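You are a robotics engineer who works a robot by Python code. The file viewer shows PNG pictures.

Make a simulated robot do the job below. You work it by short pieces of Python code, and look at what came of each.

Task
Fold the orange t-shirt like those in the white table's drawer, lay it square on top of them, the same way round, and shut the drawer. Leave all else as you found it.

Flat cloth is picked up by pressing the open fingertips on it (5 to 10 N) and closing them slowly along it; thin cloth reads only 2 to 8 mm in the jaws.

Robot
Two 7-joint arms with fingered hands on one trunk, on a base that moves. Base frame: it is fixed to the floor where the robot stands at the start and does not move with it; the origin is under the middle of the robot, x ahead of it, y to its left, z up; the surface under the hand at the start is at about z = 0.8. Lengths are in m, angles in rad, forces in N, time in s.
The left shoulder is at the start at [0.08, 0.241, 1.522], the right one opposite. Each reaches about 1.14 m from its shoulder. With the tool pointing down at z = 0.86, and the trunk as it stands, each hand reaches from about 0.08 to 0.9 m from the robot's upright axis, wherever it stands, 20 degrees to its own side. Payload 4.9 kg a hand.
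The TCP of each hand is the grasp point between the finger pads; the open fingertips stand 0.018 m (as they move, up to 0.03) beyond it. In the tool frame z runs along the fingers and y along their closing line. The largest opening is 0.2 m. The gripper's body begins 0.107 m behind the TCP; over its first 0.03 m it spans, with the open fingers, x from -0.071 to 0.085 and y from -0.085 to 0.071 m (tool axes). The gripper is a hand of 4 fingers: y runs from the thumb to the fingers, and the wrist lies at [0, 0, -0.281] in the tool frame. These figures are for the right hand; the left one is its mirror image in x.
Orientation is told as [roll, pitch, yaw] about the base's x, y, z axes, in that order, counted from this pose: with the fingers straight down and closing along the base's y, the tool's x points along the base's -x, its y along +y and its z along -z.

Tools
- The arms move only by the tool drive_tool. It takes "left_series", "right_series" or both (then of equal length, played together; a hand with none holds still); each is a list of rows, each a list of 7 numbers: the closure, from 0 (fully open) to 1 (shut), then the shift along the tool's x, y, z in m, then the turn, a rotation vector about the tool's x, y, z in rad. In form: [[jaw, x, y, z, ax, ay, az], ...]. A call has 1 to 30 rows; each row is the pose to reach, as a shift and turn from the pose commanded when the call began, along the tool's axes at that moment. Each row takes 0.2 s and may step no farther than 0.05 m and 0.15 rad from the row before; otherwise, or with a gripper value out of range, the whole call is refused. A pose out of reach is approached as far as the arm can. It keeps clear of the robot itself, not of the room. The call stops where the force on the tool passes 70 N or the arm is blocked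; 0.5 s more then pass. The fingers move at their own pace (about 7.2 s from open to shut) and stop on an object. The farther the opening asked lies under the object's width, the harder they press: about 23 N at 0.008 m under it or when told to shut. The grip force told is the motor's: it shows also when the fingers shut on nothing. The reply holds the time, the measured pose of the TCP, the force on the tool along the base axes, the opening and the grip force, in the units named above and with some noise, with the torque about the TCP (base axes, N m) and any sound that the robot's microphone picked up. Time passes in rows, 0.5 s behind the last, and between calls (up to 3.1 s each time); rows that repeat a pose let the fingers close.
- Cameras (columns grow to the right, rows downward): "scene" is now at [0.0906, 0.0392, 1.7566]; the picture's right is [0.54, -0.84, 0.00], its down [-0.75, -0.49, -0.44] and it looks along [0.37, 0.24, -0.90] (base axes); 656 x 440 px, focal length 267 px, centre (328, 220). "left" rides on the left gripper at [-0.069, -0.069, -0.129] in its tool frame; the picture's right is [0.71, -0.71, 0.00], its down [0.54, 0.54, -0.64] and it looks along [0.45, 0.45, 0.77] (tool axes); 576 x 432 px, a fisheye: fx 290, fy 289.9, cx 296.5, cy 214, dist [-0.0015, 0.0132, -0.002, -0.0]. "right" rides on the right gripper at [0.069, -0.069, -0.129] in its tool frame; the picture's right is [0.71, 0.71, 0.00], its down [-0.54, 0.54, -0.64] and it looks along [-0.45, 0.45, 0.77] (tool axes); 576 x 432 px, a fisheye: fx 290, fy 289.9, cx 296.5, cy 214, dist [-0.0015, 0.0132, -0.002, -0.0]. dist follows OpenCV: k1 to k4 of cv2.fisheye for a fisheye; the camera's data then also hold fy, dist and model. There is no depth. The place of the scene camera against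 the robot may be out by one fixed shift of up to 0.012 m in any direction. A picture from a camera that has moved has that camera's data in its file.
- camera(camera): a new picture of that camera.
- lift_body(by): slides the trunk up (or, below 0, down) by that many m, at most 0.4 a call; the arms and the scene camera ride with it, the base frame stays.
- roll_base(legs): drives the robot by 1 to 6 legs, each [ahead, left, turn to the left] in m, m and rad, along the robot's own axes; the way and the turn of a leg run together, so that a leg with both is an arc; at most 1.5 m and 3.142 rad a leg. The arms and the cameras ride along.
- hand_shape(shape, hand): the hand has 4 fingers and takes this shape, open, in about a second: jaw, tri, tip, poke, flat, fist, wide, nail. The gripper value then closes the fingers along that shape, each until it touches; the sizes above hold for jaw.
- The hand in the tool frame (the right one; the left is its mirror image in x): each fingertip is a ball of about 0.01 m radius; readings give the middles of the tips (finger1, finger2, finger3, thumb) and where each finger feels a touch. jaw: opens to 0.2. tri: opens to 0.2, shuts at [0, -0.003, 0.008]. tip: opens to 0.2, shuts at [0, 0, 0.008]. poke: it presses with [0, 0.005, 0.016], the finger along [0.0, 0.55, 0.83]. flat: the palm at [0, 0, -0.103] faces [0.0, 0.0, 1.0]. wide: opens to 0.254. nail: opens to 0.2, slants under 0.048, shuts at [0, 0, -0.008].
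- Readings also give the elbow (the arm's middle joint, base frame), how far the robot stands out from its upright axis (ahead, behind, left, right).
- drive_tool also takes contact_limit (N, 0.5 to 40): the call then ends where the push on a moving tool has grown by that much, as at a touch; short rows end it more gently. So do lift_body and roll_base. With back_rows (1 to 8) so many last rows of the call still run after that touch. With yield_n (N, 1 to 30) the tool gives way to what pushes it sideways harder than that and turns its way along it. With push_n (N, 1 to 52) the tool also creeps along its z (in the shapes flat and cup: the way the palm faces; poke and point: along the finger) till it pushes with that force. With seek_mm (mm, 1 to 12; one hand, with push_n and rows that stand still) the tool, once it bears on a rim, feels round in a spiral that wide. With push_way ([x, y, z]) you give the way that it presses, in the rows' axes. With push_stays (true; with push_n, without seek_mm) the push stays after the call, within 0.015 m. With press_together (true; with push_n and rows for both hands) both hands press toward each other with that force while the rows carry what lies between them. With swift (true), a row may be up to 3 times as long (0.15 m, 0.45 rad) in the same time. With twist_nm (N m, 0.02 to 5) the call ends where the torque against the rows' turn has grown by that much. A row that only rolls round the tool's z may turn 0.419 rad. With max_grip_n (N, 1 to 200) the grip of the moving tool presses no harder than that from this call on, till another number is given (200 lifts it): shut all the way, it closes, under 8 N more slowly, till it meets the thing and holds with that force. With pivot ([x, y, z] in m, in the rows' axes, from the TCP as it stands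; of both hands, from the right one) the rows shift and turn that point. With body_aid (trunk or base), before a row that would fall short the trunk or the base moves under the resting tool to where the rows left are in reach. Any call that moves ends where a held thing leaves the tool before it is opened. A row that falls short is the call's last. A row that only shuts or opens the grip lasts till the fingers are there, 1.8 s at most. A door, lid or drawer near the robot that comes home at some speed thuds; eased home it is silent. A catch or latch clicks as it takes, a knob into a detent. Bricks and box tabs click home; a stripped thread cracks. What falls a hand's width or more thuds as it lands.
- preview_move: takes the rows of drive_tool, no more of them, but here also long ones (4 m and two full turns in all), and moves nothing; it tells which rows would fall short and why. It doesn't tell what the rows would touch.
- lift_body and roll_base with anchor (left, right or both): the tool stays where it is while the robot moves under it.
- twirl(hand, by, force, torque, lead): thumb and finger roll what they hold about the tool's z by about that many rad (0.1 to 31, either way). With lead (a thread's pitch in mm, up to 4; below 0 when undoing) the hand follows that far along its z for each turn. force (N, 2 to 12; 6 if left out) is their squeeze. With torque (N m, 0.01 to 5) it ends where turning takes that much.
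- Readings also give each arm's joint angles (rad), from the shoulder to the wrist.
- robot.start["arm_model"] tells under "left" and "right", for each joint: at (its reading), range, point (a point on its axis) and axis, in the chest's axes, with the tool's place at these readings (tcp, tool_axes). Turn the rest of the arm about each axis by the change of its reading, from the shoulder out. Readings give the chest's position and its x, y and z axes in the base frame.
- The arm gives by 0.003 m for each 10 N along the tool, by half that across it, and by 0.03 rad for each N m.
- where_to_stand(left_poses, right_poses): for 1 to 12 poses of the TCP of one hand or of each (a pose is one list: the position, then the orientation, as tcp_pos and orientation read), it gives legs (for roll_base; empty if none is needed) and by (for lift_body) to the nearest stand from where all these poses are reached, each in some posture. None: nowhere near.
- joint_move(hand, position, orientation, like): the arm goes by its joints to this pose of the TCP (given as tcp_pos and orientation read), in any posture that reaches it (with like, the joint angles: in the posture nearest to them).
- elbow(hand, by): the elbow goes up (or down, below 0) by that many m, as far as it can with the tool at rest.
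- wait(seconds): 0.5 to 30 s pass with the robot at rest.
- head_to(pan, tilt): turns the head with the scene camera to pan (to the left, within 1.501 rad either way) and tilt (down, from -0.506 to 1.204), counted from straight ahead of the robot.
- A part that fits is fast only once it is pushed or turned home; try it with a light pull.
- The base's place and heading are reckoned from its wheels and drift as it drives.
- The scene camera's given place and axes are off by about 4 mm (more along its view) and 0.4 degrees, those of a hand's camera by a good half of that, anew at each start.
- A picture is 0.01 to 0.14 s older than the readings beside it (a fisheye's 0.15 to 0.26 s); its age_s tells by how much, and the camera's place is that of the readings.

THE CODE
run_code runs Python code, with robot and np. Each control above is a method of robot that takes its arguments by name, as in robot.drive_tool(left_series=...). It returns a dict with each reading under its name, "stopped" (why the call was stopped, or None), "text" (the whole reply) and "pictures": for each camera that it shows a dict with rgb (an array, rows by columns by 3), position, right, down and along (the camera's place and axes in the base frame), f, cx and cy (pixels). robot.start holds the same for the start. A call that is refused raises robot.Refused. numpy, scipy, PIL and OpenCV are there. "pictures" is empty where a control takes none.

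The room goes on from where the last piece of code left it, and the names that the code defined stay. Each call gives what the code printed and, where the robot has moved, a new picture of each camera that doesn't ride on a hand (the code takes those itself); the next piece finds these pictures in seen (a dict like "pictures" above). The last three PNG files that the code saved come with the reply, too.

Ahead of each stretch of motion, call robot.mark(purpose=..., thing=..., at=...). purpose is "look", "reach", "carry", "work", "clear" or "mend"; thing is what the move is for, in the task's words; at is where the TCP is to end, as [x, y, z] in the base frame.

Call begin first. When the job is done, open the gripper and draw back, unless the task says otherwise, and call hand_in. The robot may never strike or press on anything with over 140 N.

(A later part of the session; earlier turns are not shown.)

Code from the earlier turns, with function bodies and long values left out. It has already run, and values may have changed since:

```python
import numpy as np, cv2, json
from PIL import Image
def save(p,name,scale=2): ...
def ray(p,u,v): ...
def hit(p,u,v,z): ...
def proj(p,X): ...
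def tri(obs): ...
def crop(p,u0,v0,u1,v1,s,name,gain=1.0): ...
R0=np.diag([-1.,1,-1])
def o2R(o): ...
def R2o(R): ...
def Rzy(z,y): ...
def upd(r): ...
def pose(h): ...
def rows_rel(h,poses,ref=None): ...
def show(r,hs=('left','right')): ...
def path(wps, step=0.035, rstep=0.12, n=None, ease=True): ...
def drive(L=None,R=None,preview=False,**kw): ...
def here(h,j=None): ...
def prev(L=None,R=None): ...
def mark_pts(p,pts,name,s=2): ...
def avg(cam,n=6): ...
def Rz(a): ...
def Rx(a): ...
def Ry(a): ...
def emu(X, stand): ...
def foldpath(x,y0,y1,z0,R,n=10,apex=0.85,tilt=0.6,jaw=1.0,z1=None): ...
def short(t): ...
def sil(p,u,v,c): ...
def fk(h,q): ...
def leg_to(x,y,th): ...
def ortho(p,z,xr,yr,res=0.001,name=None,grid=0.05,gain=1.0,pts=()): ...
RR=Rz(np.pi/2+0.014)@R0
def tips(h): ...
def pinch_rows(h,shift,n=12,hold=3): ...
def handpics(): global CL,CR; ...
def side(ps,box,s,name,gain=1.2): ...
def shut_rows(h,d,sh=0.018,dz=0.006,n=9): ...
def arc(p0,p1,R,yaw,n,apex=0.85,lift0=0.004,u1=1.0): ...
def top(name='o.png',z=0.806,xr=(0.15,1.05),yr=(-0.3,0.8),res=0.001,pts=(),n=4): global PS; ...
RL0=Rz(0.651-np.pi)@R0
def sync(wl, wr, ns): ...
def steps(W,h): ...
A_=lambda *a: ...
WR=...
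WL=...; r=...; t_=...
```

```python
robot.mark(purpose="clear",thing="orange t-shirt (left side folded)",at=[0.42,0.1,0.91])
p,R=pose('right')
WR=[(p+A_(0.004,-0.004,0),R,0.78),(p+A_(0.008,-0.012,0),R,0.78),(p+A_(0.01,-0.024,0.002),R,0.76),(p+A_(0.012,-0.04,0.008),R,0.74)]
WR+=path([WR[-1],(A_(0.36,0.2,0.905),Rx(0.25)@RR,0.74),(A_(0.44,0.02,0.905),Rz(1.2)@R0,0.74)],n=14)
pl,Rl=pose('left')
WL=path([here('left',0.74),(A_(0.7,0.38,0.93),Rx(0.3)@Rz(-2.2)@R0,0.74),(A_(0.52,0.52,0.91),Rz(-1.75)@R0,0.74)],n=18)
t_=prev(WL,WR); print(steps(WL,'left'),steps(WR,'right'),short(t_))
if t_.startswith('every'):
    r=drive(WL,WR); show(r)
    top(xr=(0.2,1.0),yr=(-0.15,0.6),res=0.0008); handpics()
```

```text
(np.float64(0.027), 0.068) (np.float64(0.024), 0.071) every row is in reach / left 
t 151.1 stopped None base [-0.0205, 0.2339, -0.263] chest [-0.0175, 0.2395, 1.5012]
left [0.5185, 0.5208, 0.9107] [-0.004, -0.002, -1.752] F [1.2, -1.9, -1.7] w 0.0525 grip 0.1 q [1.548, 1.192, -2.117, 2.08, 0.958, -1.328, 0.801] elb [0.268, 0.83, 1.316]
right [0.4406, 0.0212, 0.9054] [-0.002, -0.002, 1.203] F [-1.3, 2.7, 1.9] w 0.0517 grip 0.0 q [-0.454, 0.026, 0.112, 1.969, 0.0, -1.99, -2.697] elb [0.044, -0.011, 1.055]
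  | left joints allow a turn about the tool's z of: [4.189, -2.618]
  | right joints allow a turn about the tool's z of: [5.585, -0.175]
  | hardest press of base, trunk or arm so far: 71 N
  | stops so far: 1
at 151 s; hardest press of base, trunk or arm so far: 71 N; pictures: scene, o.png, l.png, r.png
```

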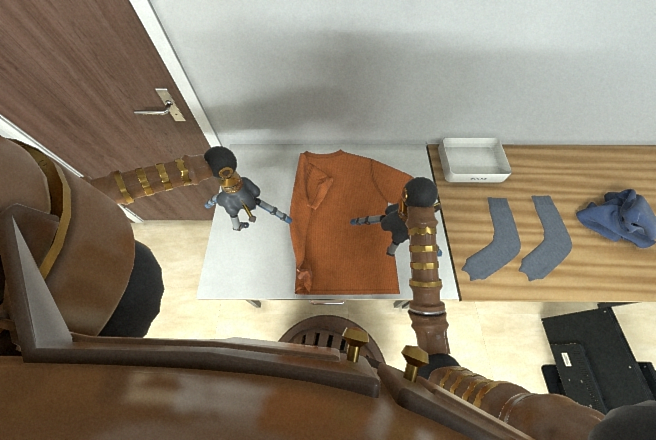

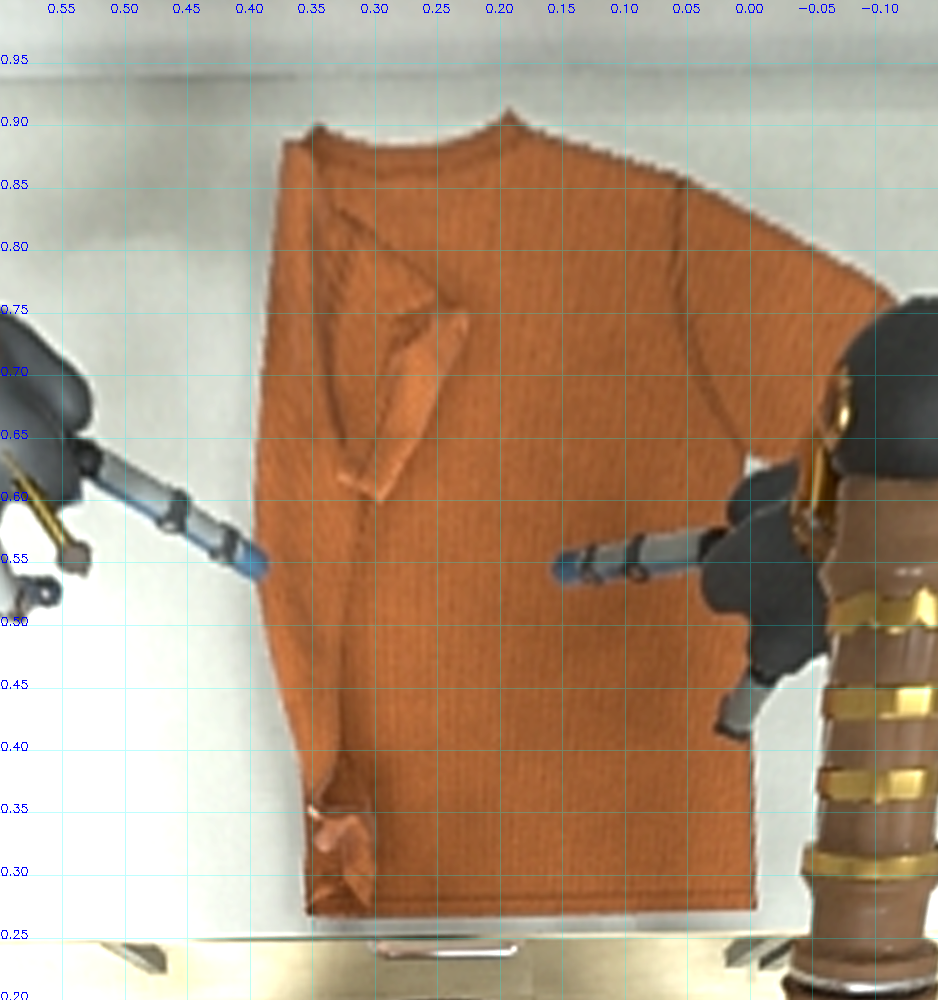

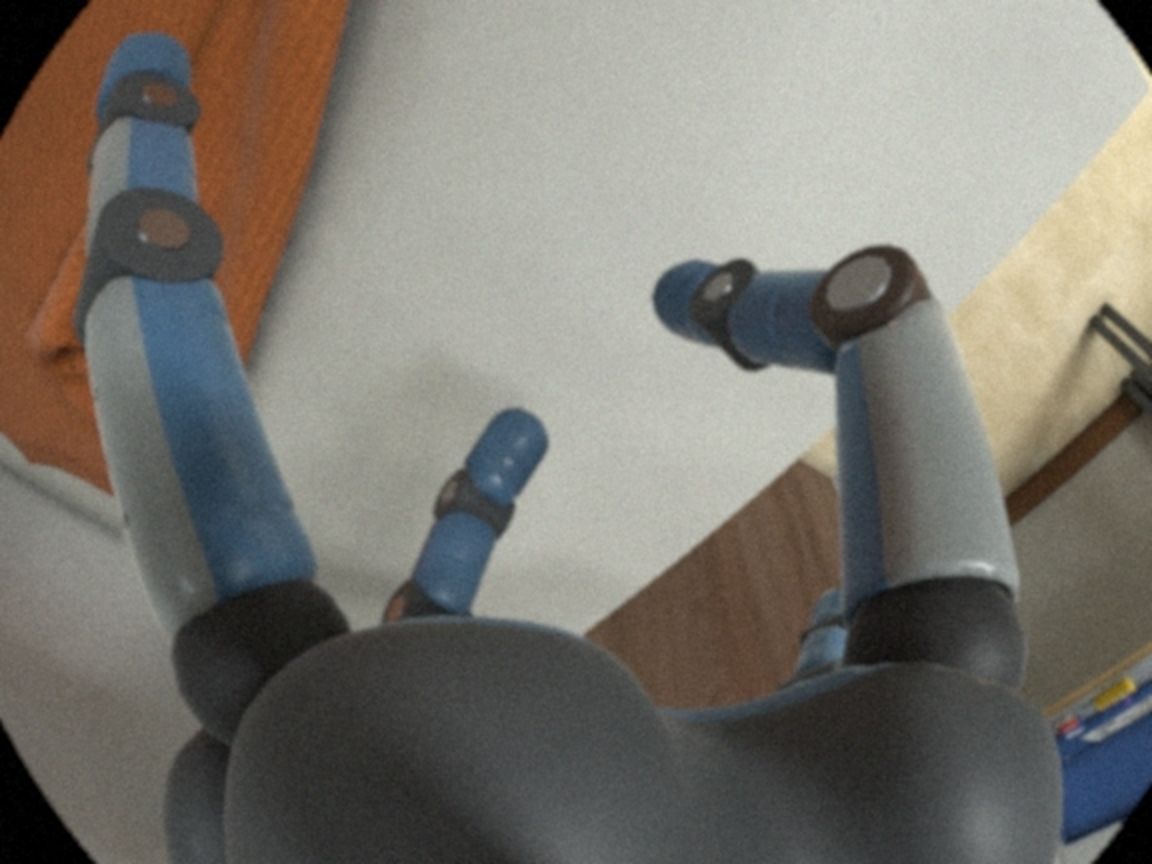

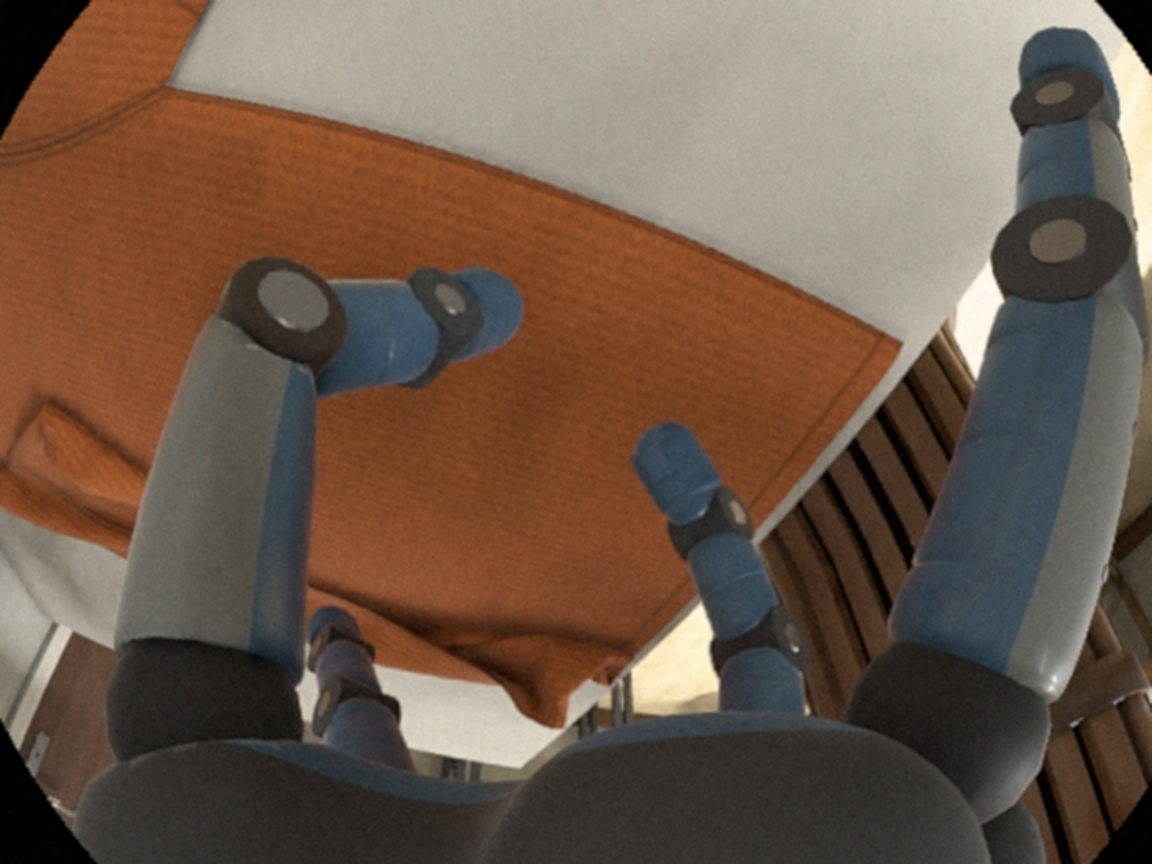

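```python
CR=avg('right',6); PS=avg('scene',10); PS['position']=PS['position']+[0,0.008,0]
crop(CR,140,270,340,390,6,'r.png',gain=1.4)
crop(PS,275,225,345,300,14,'c.png',gain=1.5)
crop(PS,275,140,365,230,11,'c2.png',gain=1.5)
```

```text
at 151 s; hardest press of base, trunk or arm so far: 71 N; pictures: r.png, c.png, c2.png
```

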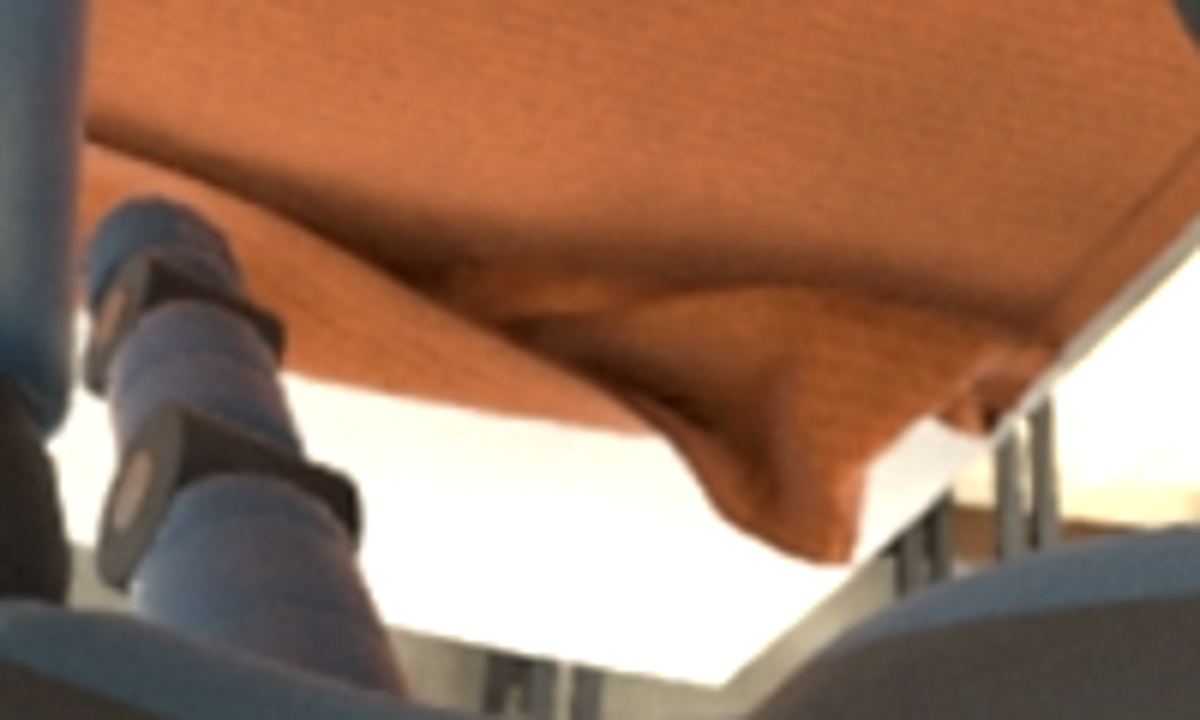

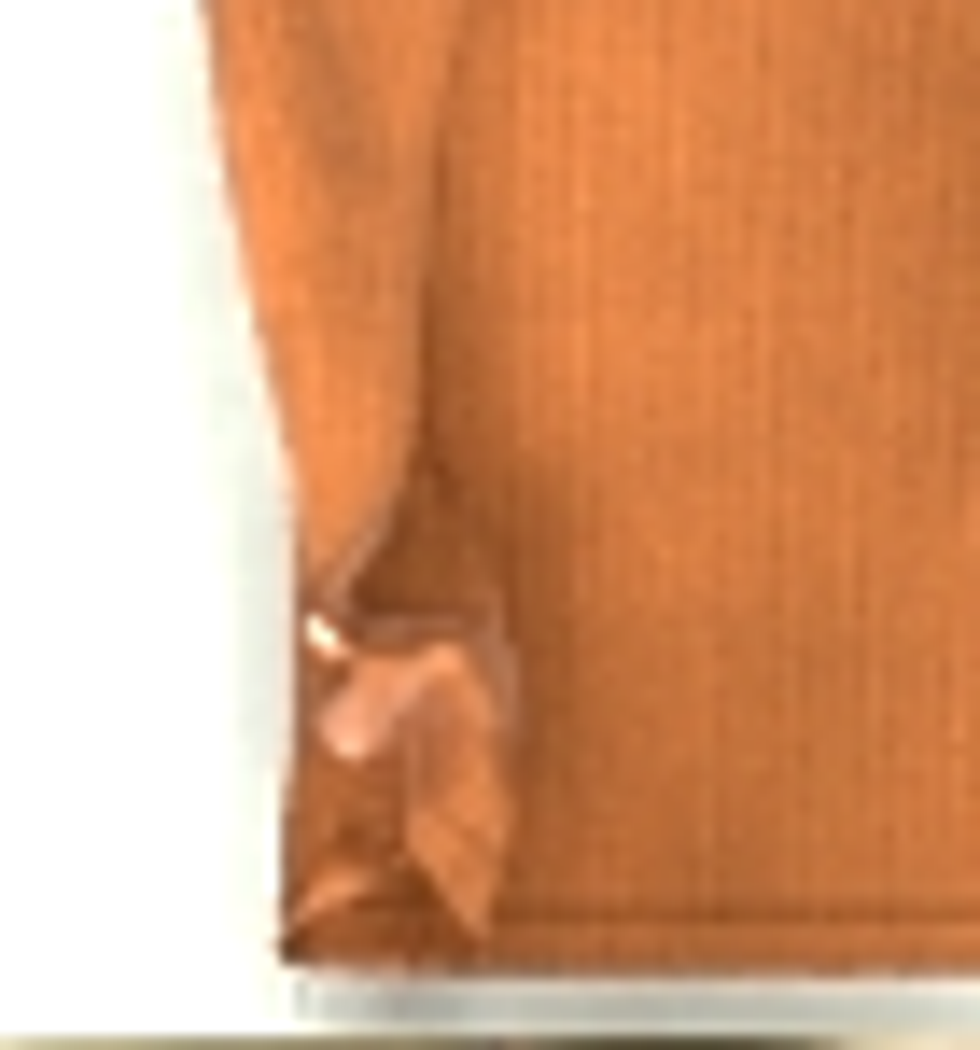

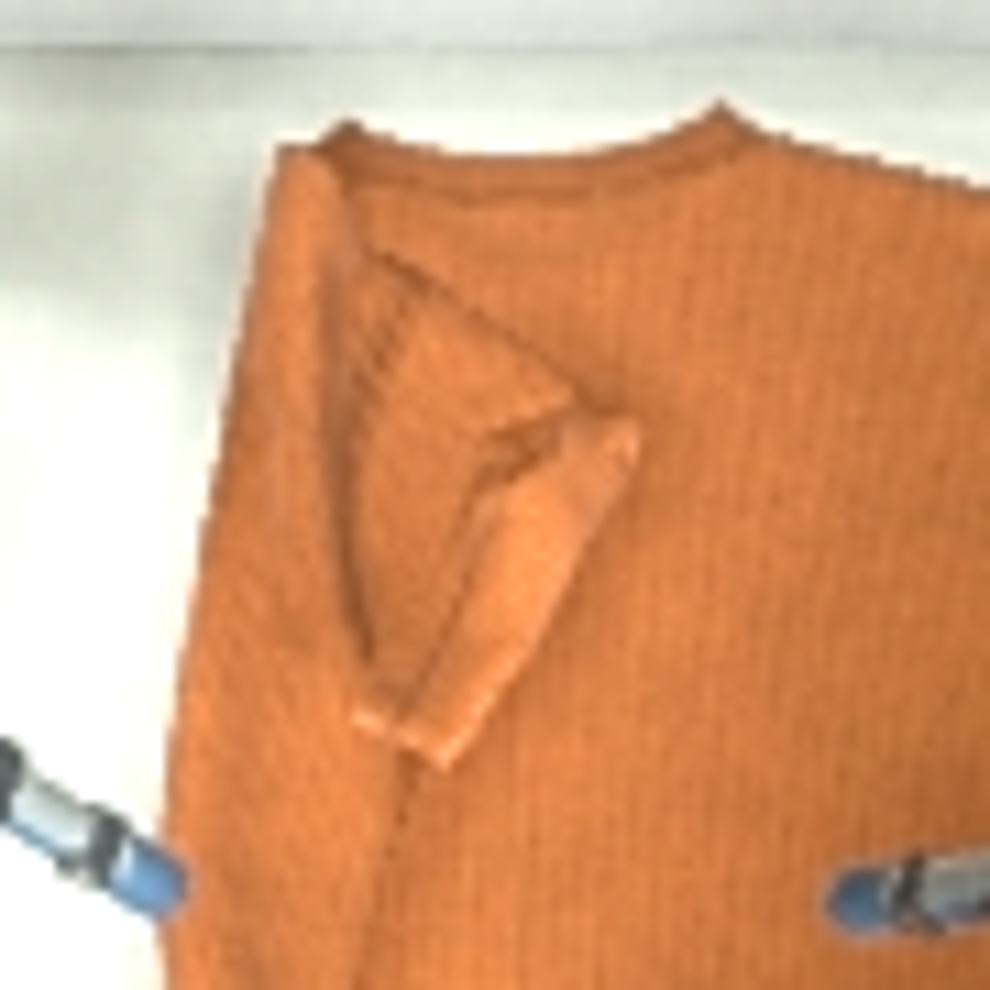

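```python
def c2(u0,v0,s): return lambda X,Y:(u0+X/s,v0+Y/s)
sc=c2(275,225,14); rc=c2(140,270,6)
for nm,a,b in [('top/tail',(345,750),(850,560)),('crest',(318,630),(725,518)),('crest2',(318,630),(790,555)),('v2',(410,830),(868,465)),('belly',(485,935),(1060,345)),('foldcorner',(285,955),(990,432))]:
    print(nm,tri([(PS,*sc(*a)),(CR,*rc(*b))]))
# height of the loop: top silhouette in the right camera, for an assumed y
for uv in [(300,375),(500,412),(650,433)]:
    d=ray(CR,*rc(*uv)); o=CR['position']
    print([np.round(o+d*(y-o[1])/d[1],3) for y in (0.35,0.37)])
print(CR['position'],PS['position'])
```

```text
top/tail (array([0.3142588 , 0.33999435, 0.86811573]), [array([-1.2, -2.7]), array([ 6.1, -1.5])])
crest (array([0.34606823, 0.3488436 , 0.85875298]), [array([-1. , -2.7]), array([ 6.1, -1.5])])
crest2 (array([0.33599894, 0.34464734, 0.87067744]), [array([-0.3, -0.8]), array([ 1.9, -0.5])])
v2 (array([0.30760557, 0.32922424, 0.84161711]), [array([-2. , -4.4]), array([ 9.8, -2.4])])
belly (array([0.27635503, 0.3059639 , 0.81305993]), [array([-0.4, -0.6]), array([ 1.4, -0.4])])
foldcorner (array([0.27194079, 0.35493435, 0.81726415]), [array([-0.6, -1.2]), array([ 2.5, -0.7])])
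[array([0.47 , 0.35 , 0.851]), array([0.469, 0.37 , 0.842])]
[array([0.418, 0.35 , 0.847]), array([0.415, 0.37 , 0.838])]
[array([0.378, 0.35 , 0.843]), array([0.373, 0.37 , 0.834])]
[ 0.4806 -0.0688  1.0351] [0.0814 0.2407 1.7365]
at 151 s; hardest press of base, trunk or arm so far: 71 N; pictures: none, as the robot has not moved
```

```python
robot.mark(purpose="mend",thing="orange t-shirt (lay the standing hem corner flat)",at=[0.318,0.268,0.832])
Rp=Rz(-1.25)@R0
WL=path([here('left',0.93),(A_(0.37,0.43,0.89),Rp,0.93),(A_(0.335,0.39,0.868),Rp,0.93)],step=0.025)
WL+=path([WL[-1],(A_(0.328,0.33,0.864),Rp,0.93),(A_(0.322,0.29,0.855),Rp,0.93),(A_(0.318,0.268,0.836),Rp,0.93)],step=0.013)
t_=prev(L=WL); print(len(WL),steps(WL,'left'),t_)
if t_.startswith('every'):
    r=drive(L=WL); show(r)
    top(xr=(0.2,1.0),yr=(-0.15,0.6),res=0.0008); handpics()
```

```text
25 (np.float64(0.024), 0.066) every row is in reach
left fingertips at the last pose, as now bent (base frame): [[0.365, 0.13, 0.847], [0.353, 0.279, 0.826], [0.273, 0.407, 0.848], [0.285, 0.257, 0.825]]
t 156.6 stopped None base [-0.0205, 0.2339, -0.263] chest [-0.0182, 0.238, 1.5018]
left [0.319, 0.2681, 0.8341] [0.005, 0.0, -1.248] F [0.5, -1.1, 0.9] w 0.014 grip 0.3 q [1.361, 0.723, -2.447, 2.187, 0.429, -1.592, 1.819] elb [0.267, 0.678, 1.145]
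right [0.4405, 0.0211, 0.9054] [-0.002, -0.002, 1.203] F [0.1, 0.4, 0.1] w 0.0517 grip 0.1 q [-0.456, 0.026, 0.11, 1.967, -0.002, -1.988, -2.695] elb [0.045, -0.01, 1.056]
  | left joints allow a turn about the tool's z of: [5.585, -1.396]
  | hardest press of base, trunk or arm so far: 71 N
  | stops so far: 1
at 157 s; hardest press of base, trunk or arm so far: 71 N; pictures: scene, o.png, l.png, r.png
```

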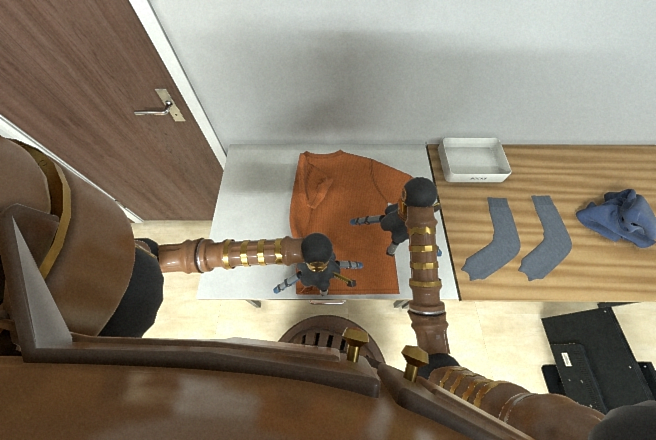

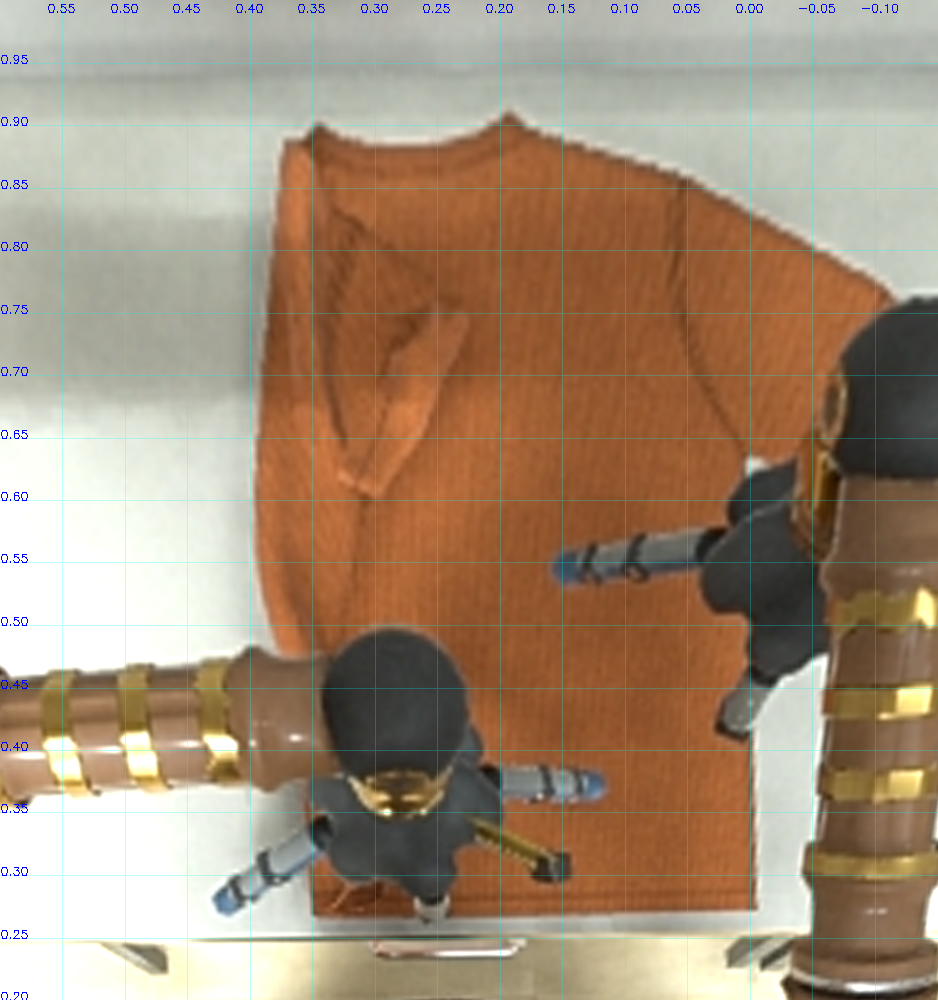

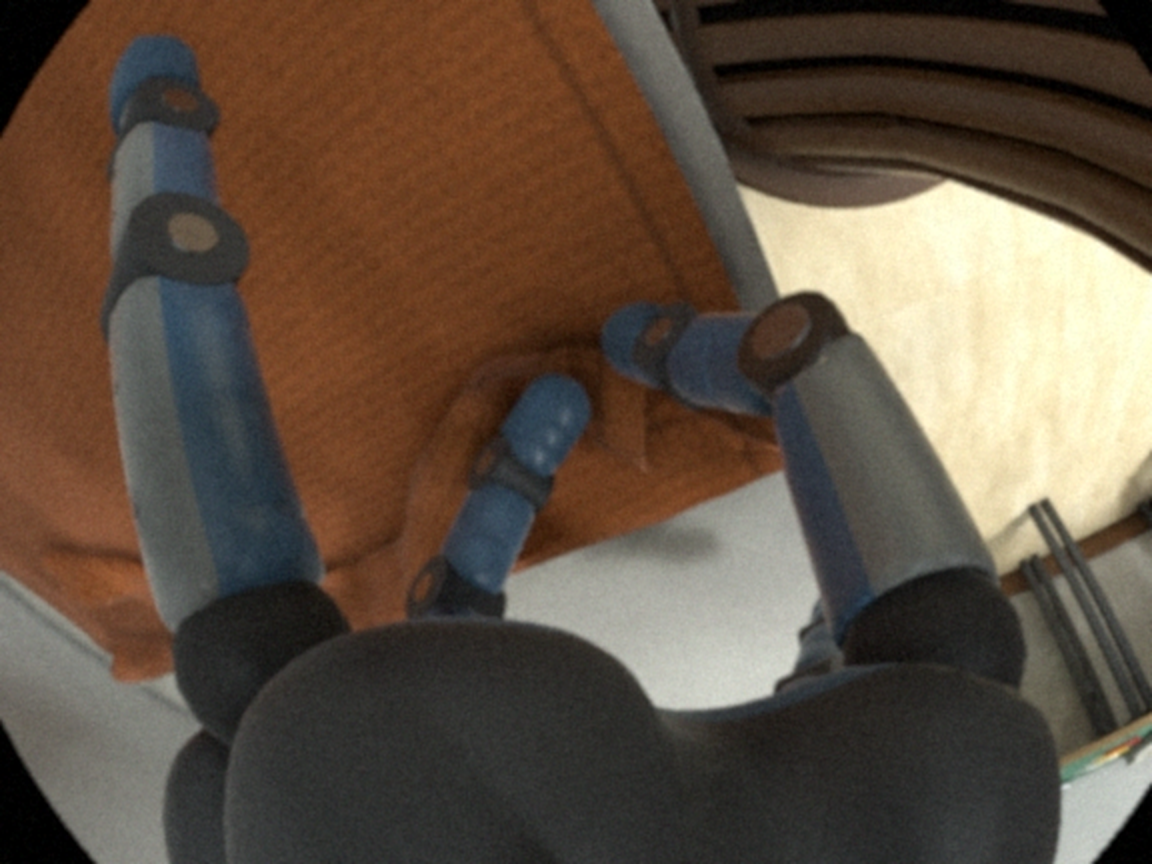

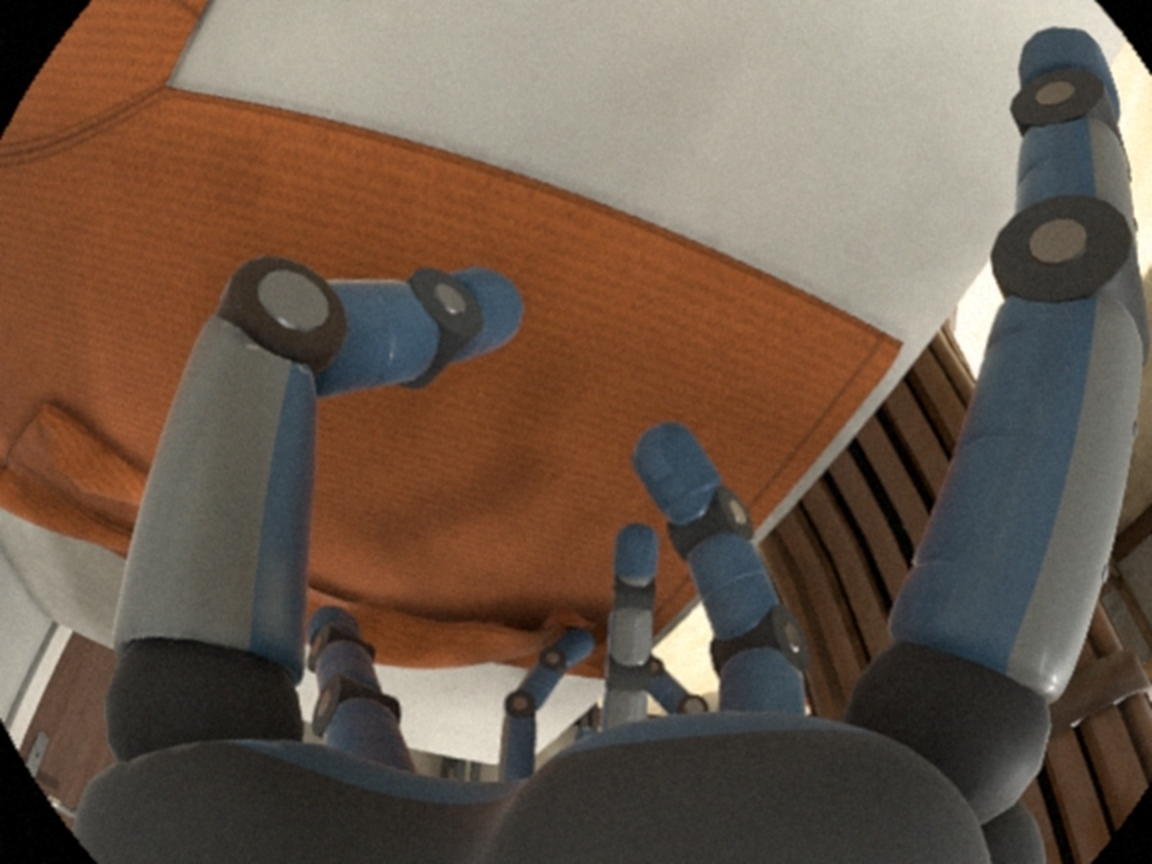

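```python
CL=avg('left',8)
def enh(im,name,s=1):
    g=im[...,0].astype(np.float32); bl=cv2.GaussianBlur(g,(0,0),25); k=np.clip(1+(g/np.maximum(bl,8)-1)*2.2,0.2,2.0)
    out=np.clip(im.astype(np.float32)/np.maximum(g,4)[...,None]*(170*k)[...,None],0,255).astype(np.uint8)
    Image.fromarray(cv2.resize(out,None,fx=s,fy=s,interpolation=cv2.INTER_CUBIC)).save(name)
enh(CL['rgb'][110:330,160:420],'l.png',5)
ortho(CL,0.815,(0.22,0.5),(0.18,0.46),res=0.0003,name='l2.png',grid=0.02,gain=1.9,pts=tips('left'))
```

```text
at 157 s; hardest press of base, trunk or arm so far: 71 N; pictures: l.png, l2.png
```

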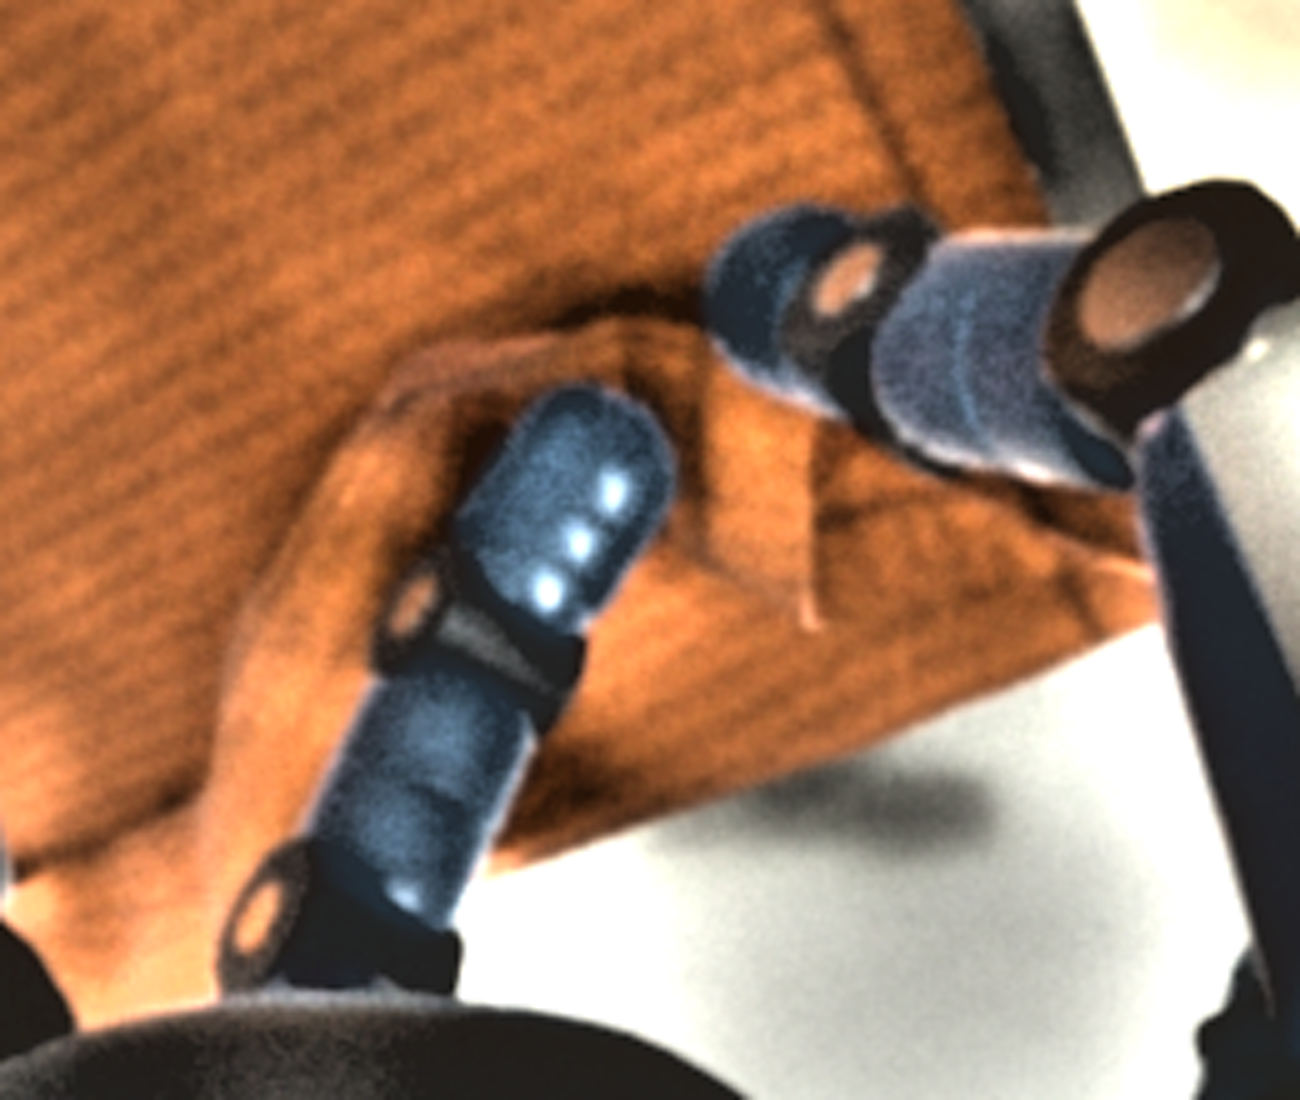

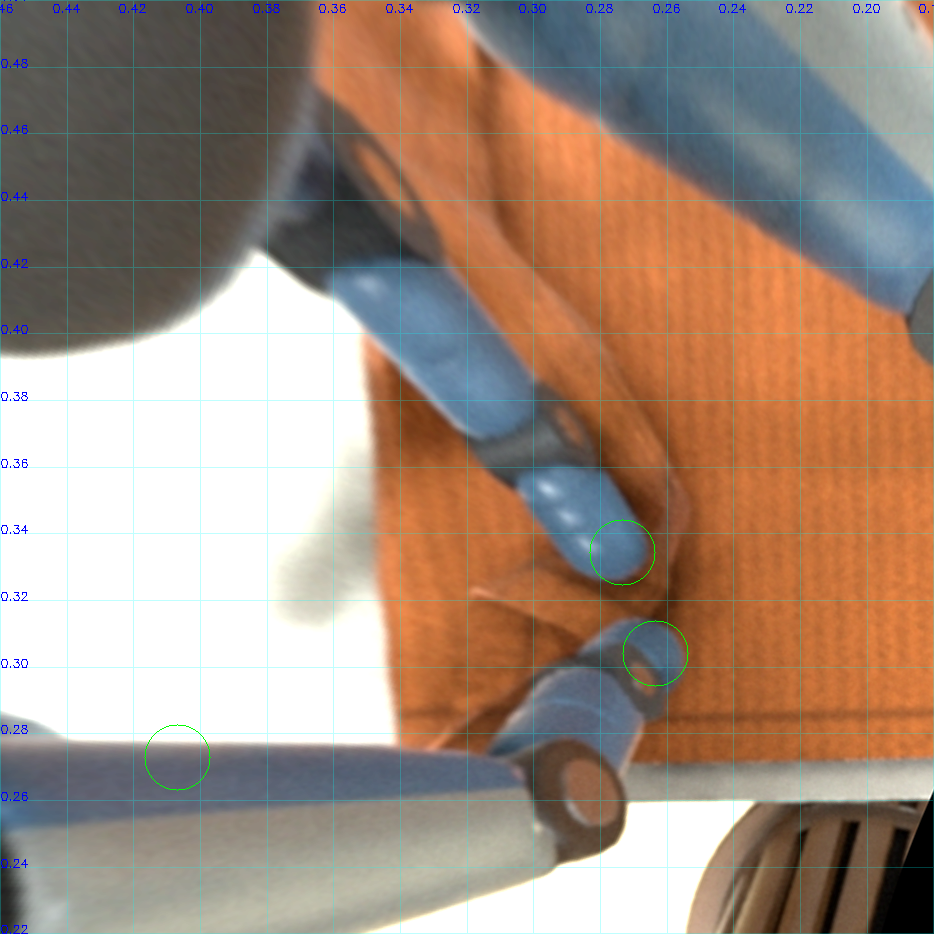

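```python
robot.mark(purpose="work",thing="orange t-shirt (smooth the left fold)",at=[0.31,0.31,0.826])
WL=path([here('left'),(A_(0.318,0.272,0.829),Rp,0.93),(A_(0.31,0.312,0.828),Rp,0.93)],step=0.008)
r=drive(L=WL); show(r,['left'])
r=drive(L=[here('left')]*4,push_n=6); show(r,['left'])
CL=avg('left',3); ortho(CL,0.808,(0.22,0.5),(0.18,0.46),res=0.0003,name='l2.png',grid=0.02,gain=1.9,pts=tips('left'))
Rq=Rz(-1.45)@R0
p,R=pose('left')
WL=path([here('left',0.93),(p+A_(0.003,0.003,0.045),Rp,0.75),(A_(0.44,0.36,0.885),Rq,0.6)],step=0.018)
r=drive(L=WL); show(r,['left'])
top(xr=(0.2,1.0),yr=(-0.15,0.6),res=0.0008); CR=avg('right',3); crop(CR,0,190,340,390,4,'r.png',gain=1.3)
```

```text
t 158.8 stopped None base [-0.0205, 0.2339, -0.263] chest [-0.0182, 0.2382, 1.5018]
left [0.3105, 0.3117, 0.8286] [0.005, 0.0, -1.25] F [-0.2, -2.2, -1.1] w 0.0132 grip 0.0 q [1.429, 0.82, -2.527, 2.225, 0.428, -1.513, 1.826] elb [0.261, 0.719, 1.172]
  | left joints allow a turn about the tool's z of: [5.411, -1.222]
  | hardest press of base, trunk or arm so far: 71 N
  | stops so far: 1
t 159.7 stopped None base [-0.0205, 0.2339, -0.263] chest [-0.0183, 0.2382, 1.5019]
left [0.3107, 0.3119, 0.8237] [0.009, 0.0, -1.248] F [0.9, -0.6, 4.4] w 0.0145 grip 0.1 q [1.428, 0.819, -2.532, 2.213, 0.421, -1.504, 1.827] elb [0.261, 0.718, 1.171]
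  | left_mean force: [0.25, -1.53, 1.51]
  | right_mean force: [0.12, 0.26, 1.11]
  | left joints allow a turn about the tool's z of: [5.411, -1.222]
  | hardest press of base, trunk or arm so far: 71 N
  | stops so far: 1
t 162.8 stopped None base [-0.0205, 0.2339, -0.263] chest [-0.0176, 0.2386, 1.5018]
left [0.4399, 0.3602, 0.8824] [-0.007, -0.003, -1.452] F [-0.2, -1.8, -0.9] w 0.0795 grip 0.1 q [1.356, 0.979, -2.21, 2.178, 0.737, -1.478, 1.447] elb [0.313, 0.751, 1.232]
  | left joints allow a turn about the tool's z of: [5.061, -1.92]
  | hardest press of base, trunk or arm so far: 71 N
  | stops so far: 1
at 163 s; hardest press of base, trunk or arm so far: 71 N; pictures: scene, l2.png, o.png, r.png
```

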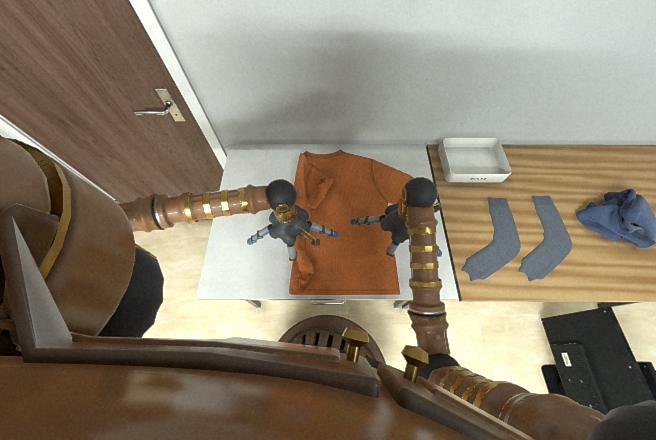

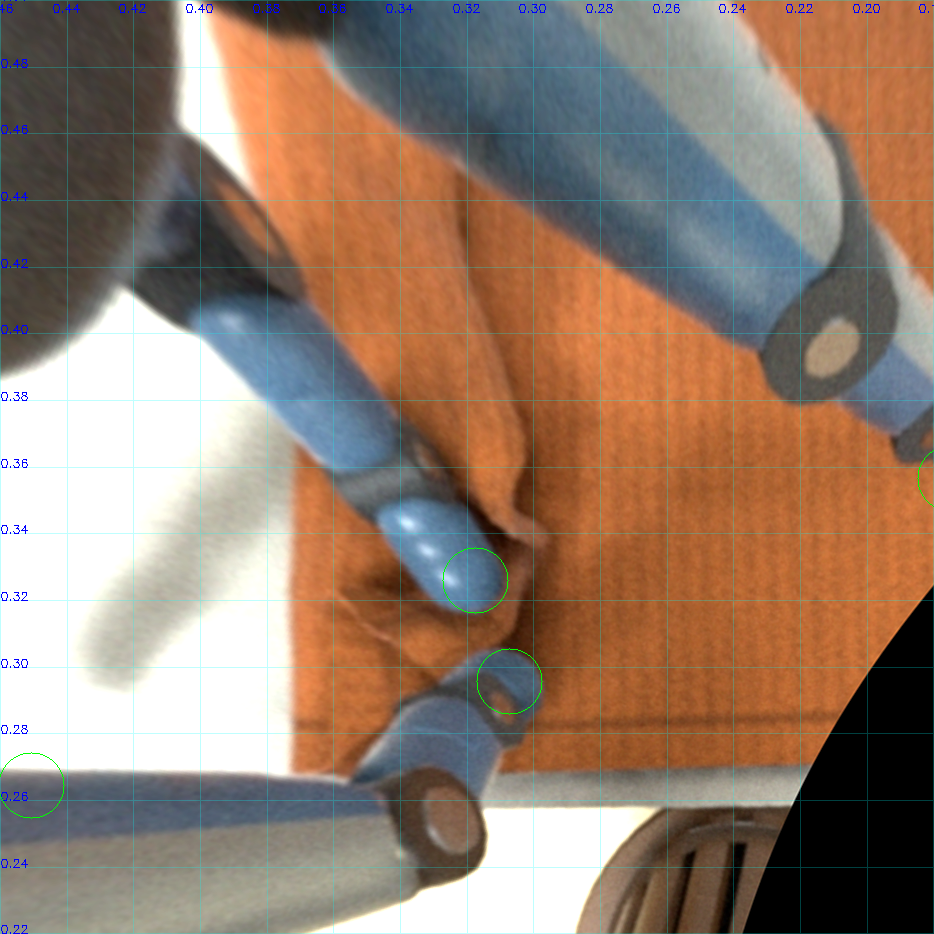

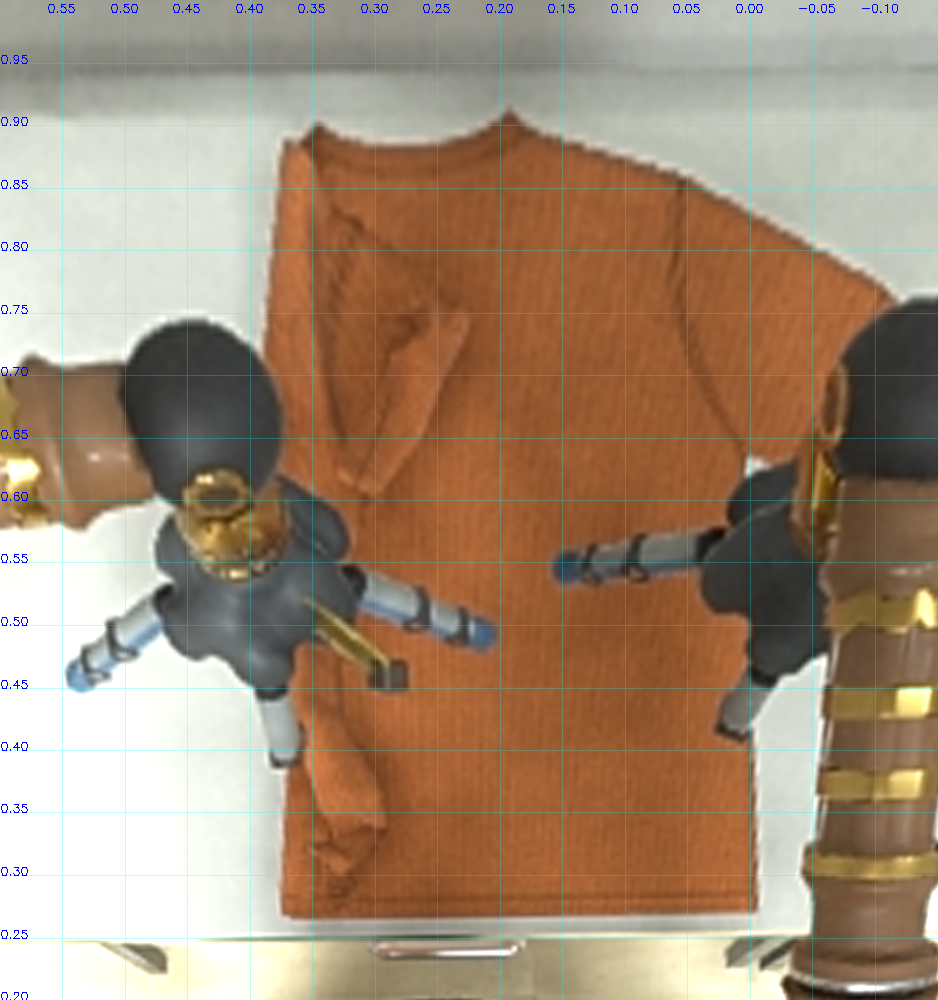

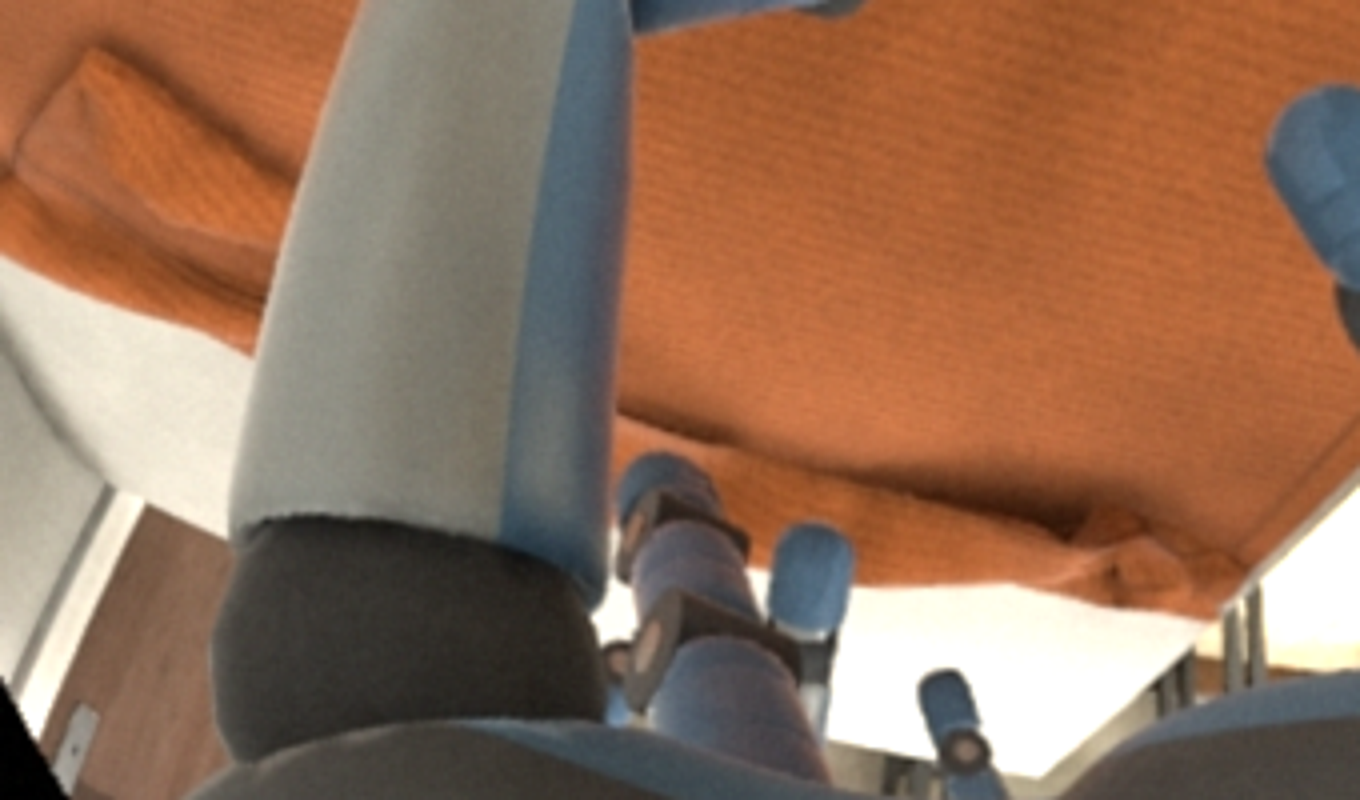

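```python
robot.mark(purpose="work",thing="orange t-shirt (smooth the left fold)",at=[0.5,0.345,0.824])
Rq=Rz(-np.pi/2+0.05)@R0; Rq2=Rz(-np.pi/2-0.03)@R0
WL=path([here('left',0.5),(A_(0.50,0.374,0.866),Rq,0.5),(A_(0.50,0.362,0.842),Rq,0.5),(A_(0.50,0.347,0.828),Rq2,0.5),(A_(0.50,0.346,0.8225),Rq2,0.5)],step=0.01)
r=drive(L=WL); show(r,['left'])
WL=path([here('left',0.5),(A_(0.505,0.346,0.86),Rq2,0.5),(A_(0.62,0.345,0.885),Rq2,0.5),(A_(0.77,0.35,0.872),Rq2,0.5)],step=0.025)
r=drive(L=WL); show(r,['left'])
top(xr=(0.2,1.0),yr=(-0.15,0.6),res=0.0008); CR=avg('right',3); crop(CR,0,190,340,390,4,'r.png',gain=1.3)
CL=avg('left',3); ortho(CL,0.815,(0.6,0.95),(0.15,0.5),res=0.0004,name='l2.png',grid=0.02,gain=1.7,pts=tips('left'))
```

```text
t 166.1 stopped None base [-0.0205, 0.2339, -0.263] chest [-0.0177, 0.2384, 1.5022]
left [0.5, 0.3466, 0.8243] [-0.009, 0.005, -1.597] F [0.0, -0.9, 5.8] w 0.1 grip 0.2 q [1.213, 0.951, -2.15, 1.929, 0.777, -1.361, 1.236] elb [0.352, 0.714, 1.224]
  | left joints allow a turn about the tool's z of: [4.712, -2.443]
  | hardest press of base, trunk or arm so far: 71 N
  | stops so far: 1
t 169.6 stopped None base [-0.0205, 0.2339, -0.263] chest [-0.0159, 0.238, 1.5009]
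left [0.7694, 0.3479, 0.8726] [0.003, -0.004, -1.606] F [0.2, -0.5, -1.0] w 0.1003 grip 0.1 q [0.813, 1.072, -1.721, 1.286, 1.115, -1.299, 0.806] elb [0.473, 0.617, 1.282]
  | left joints allow a turn about the tool's z of: [3.84, -2.443]
  | hardest press of base, trunk or arm so far: 71 N
  | stops so far: 1
at 170 s; hardest press of base, trunk or arm so far: 71 N; pictures: scene, o.png, r.png, l2.png
```

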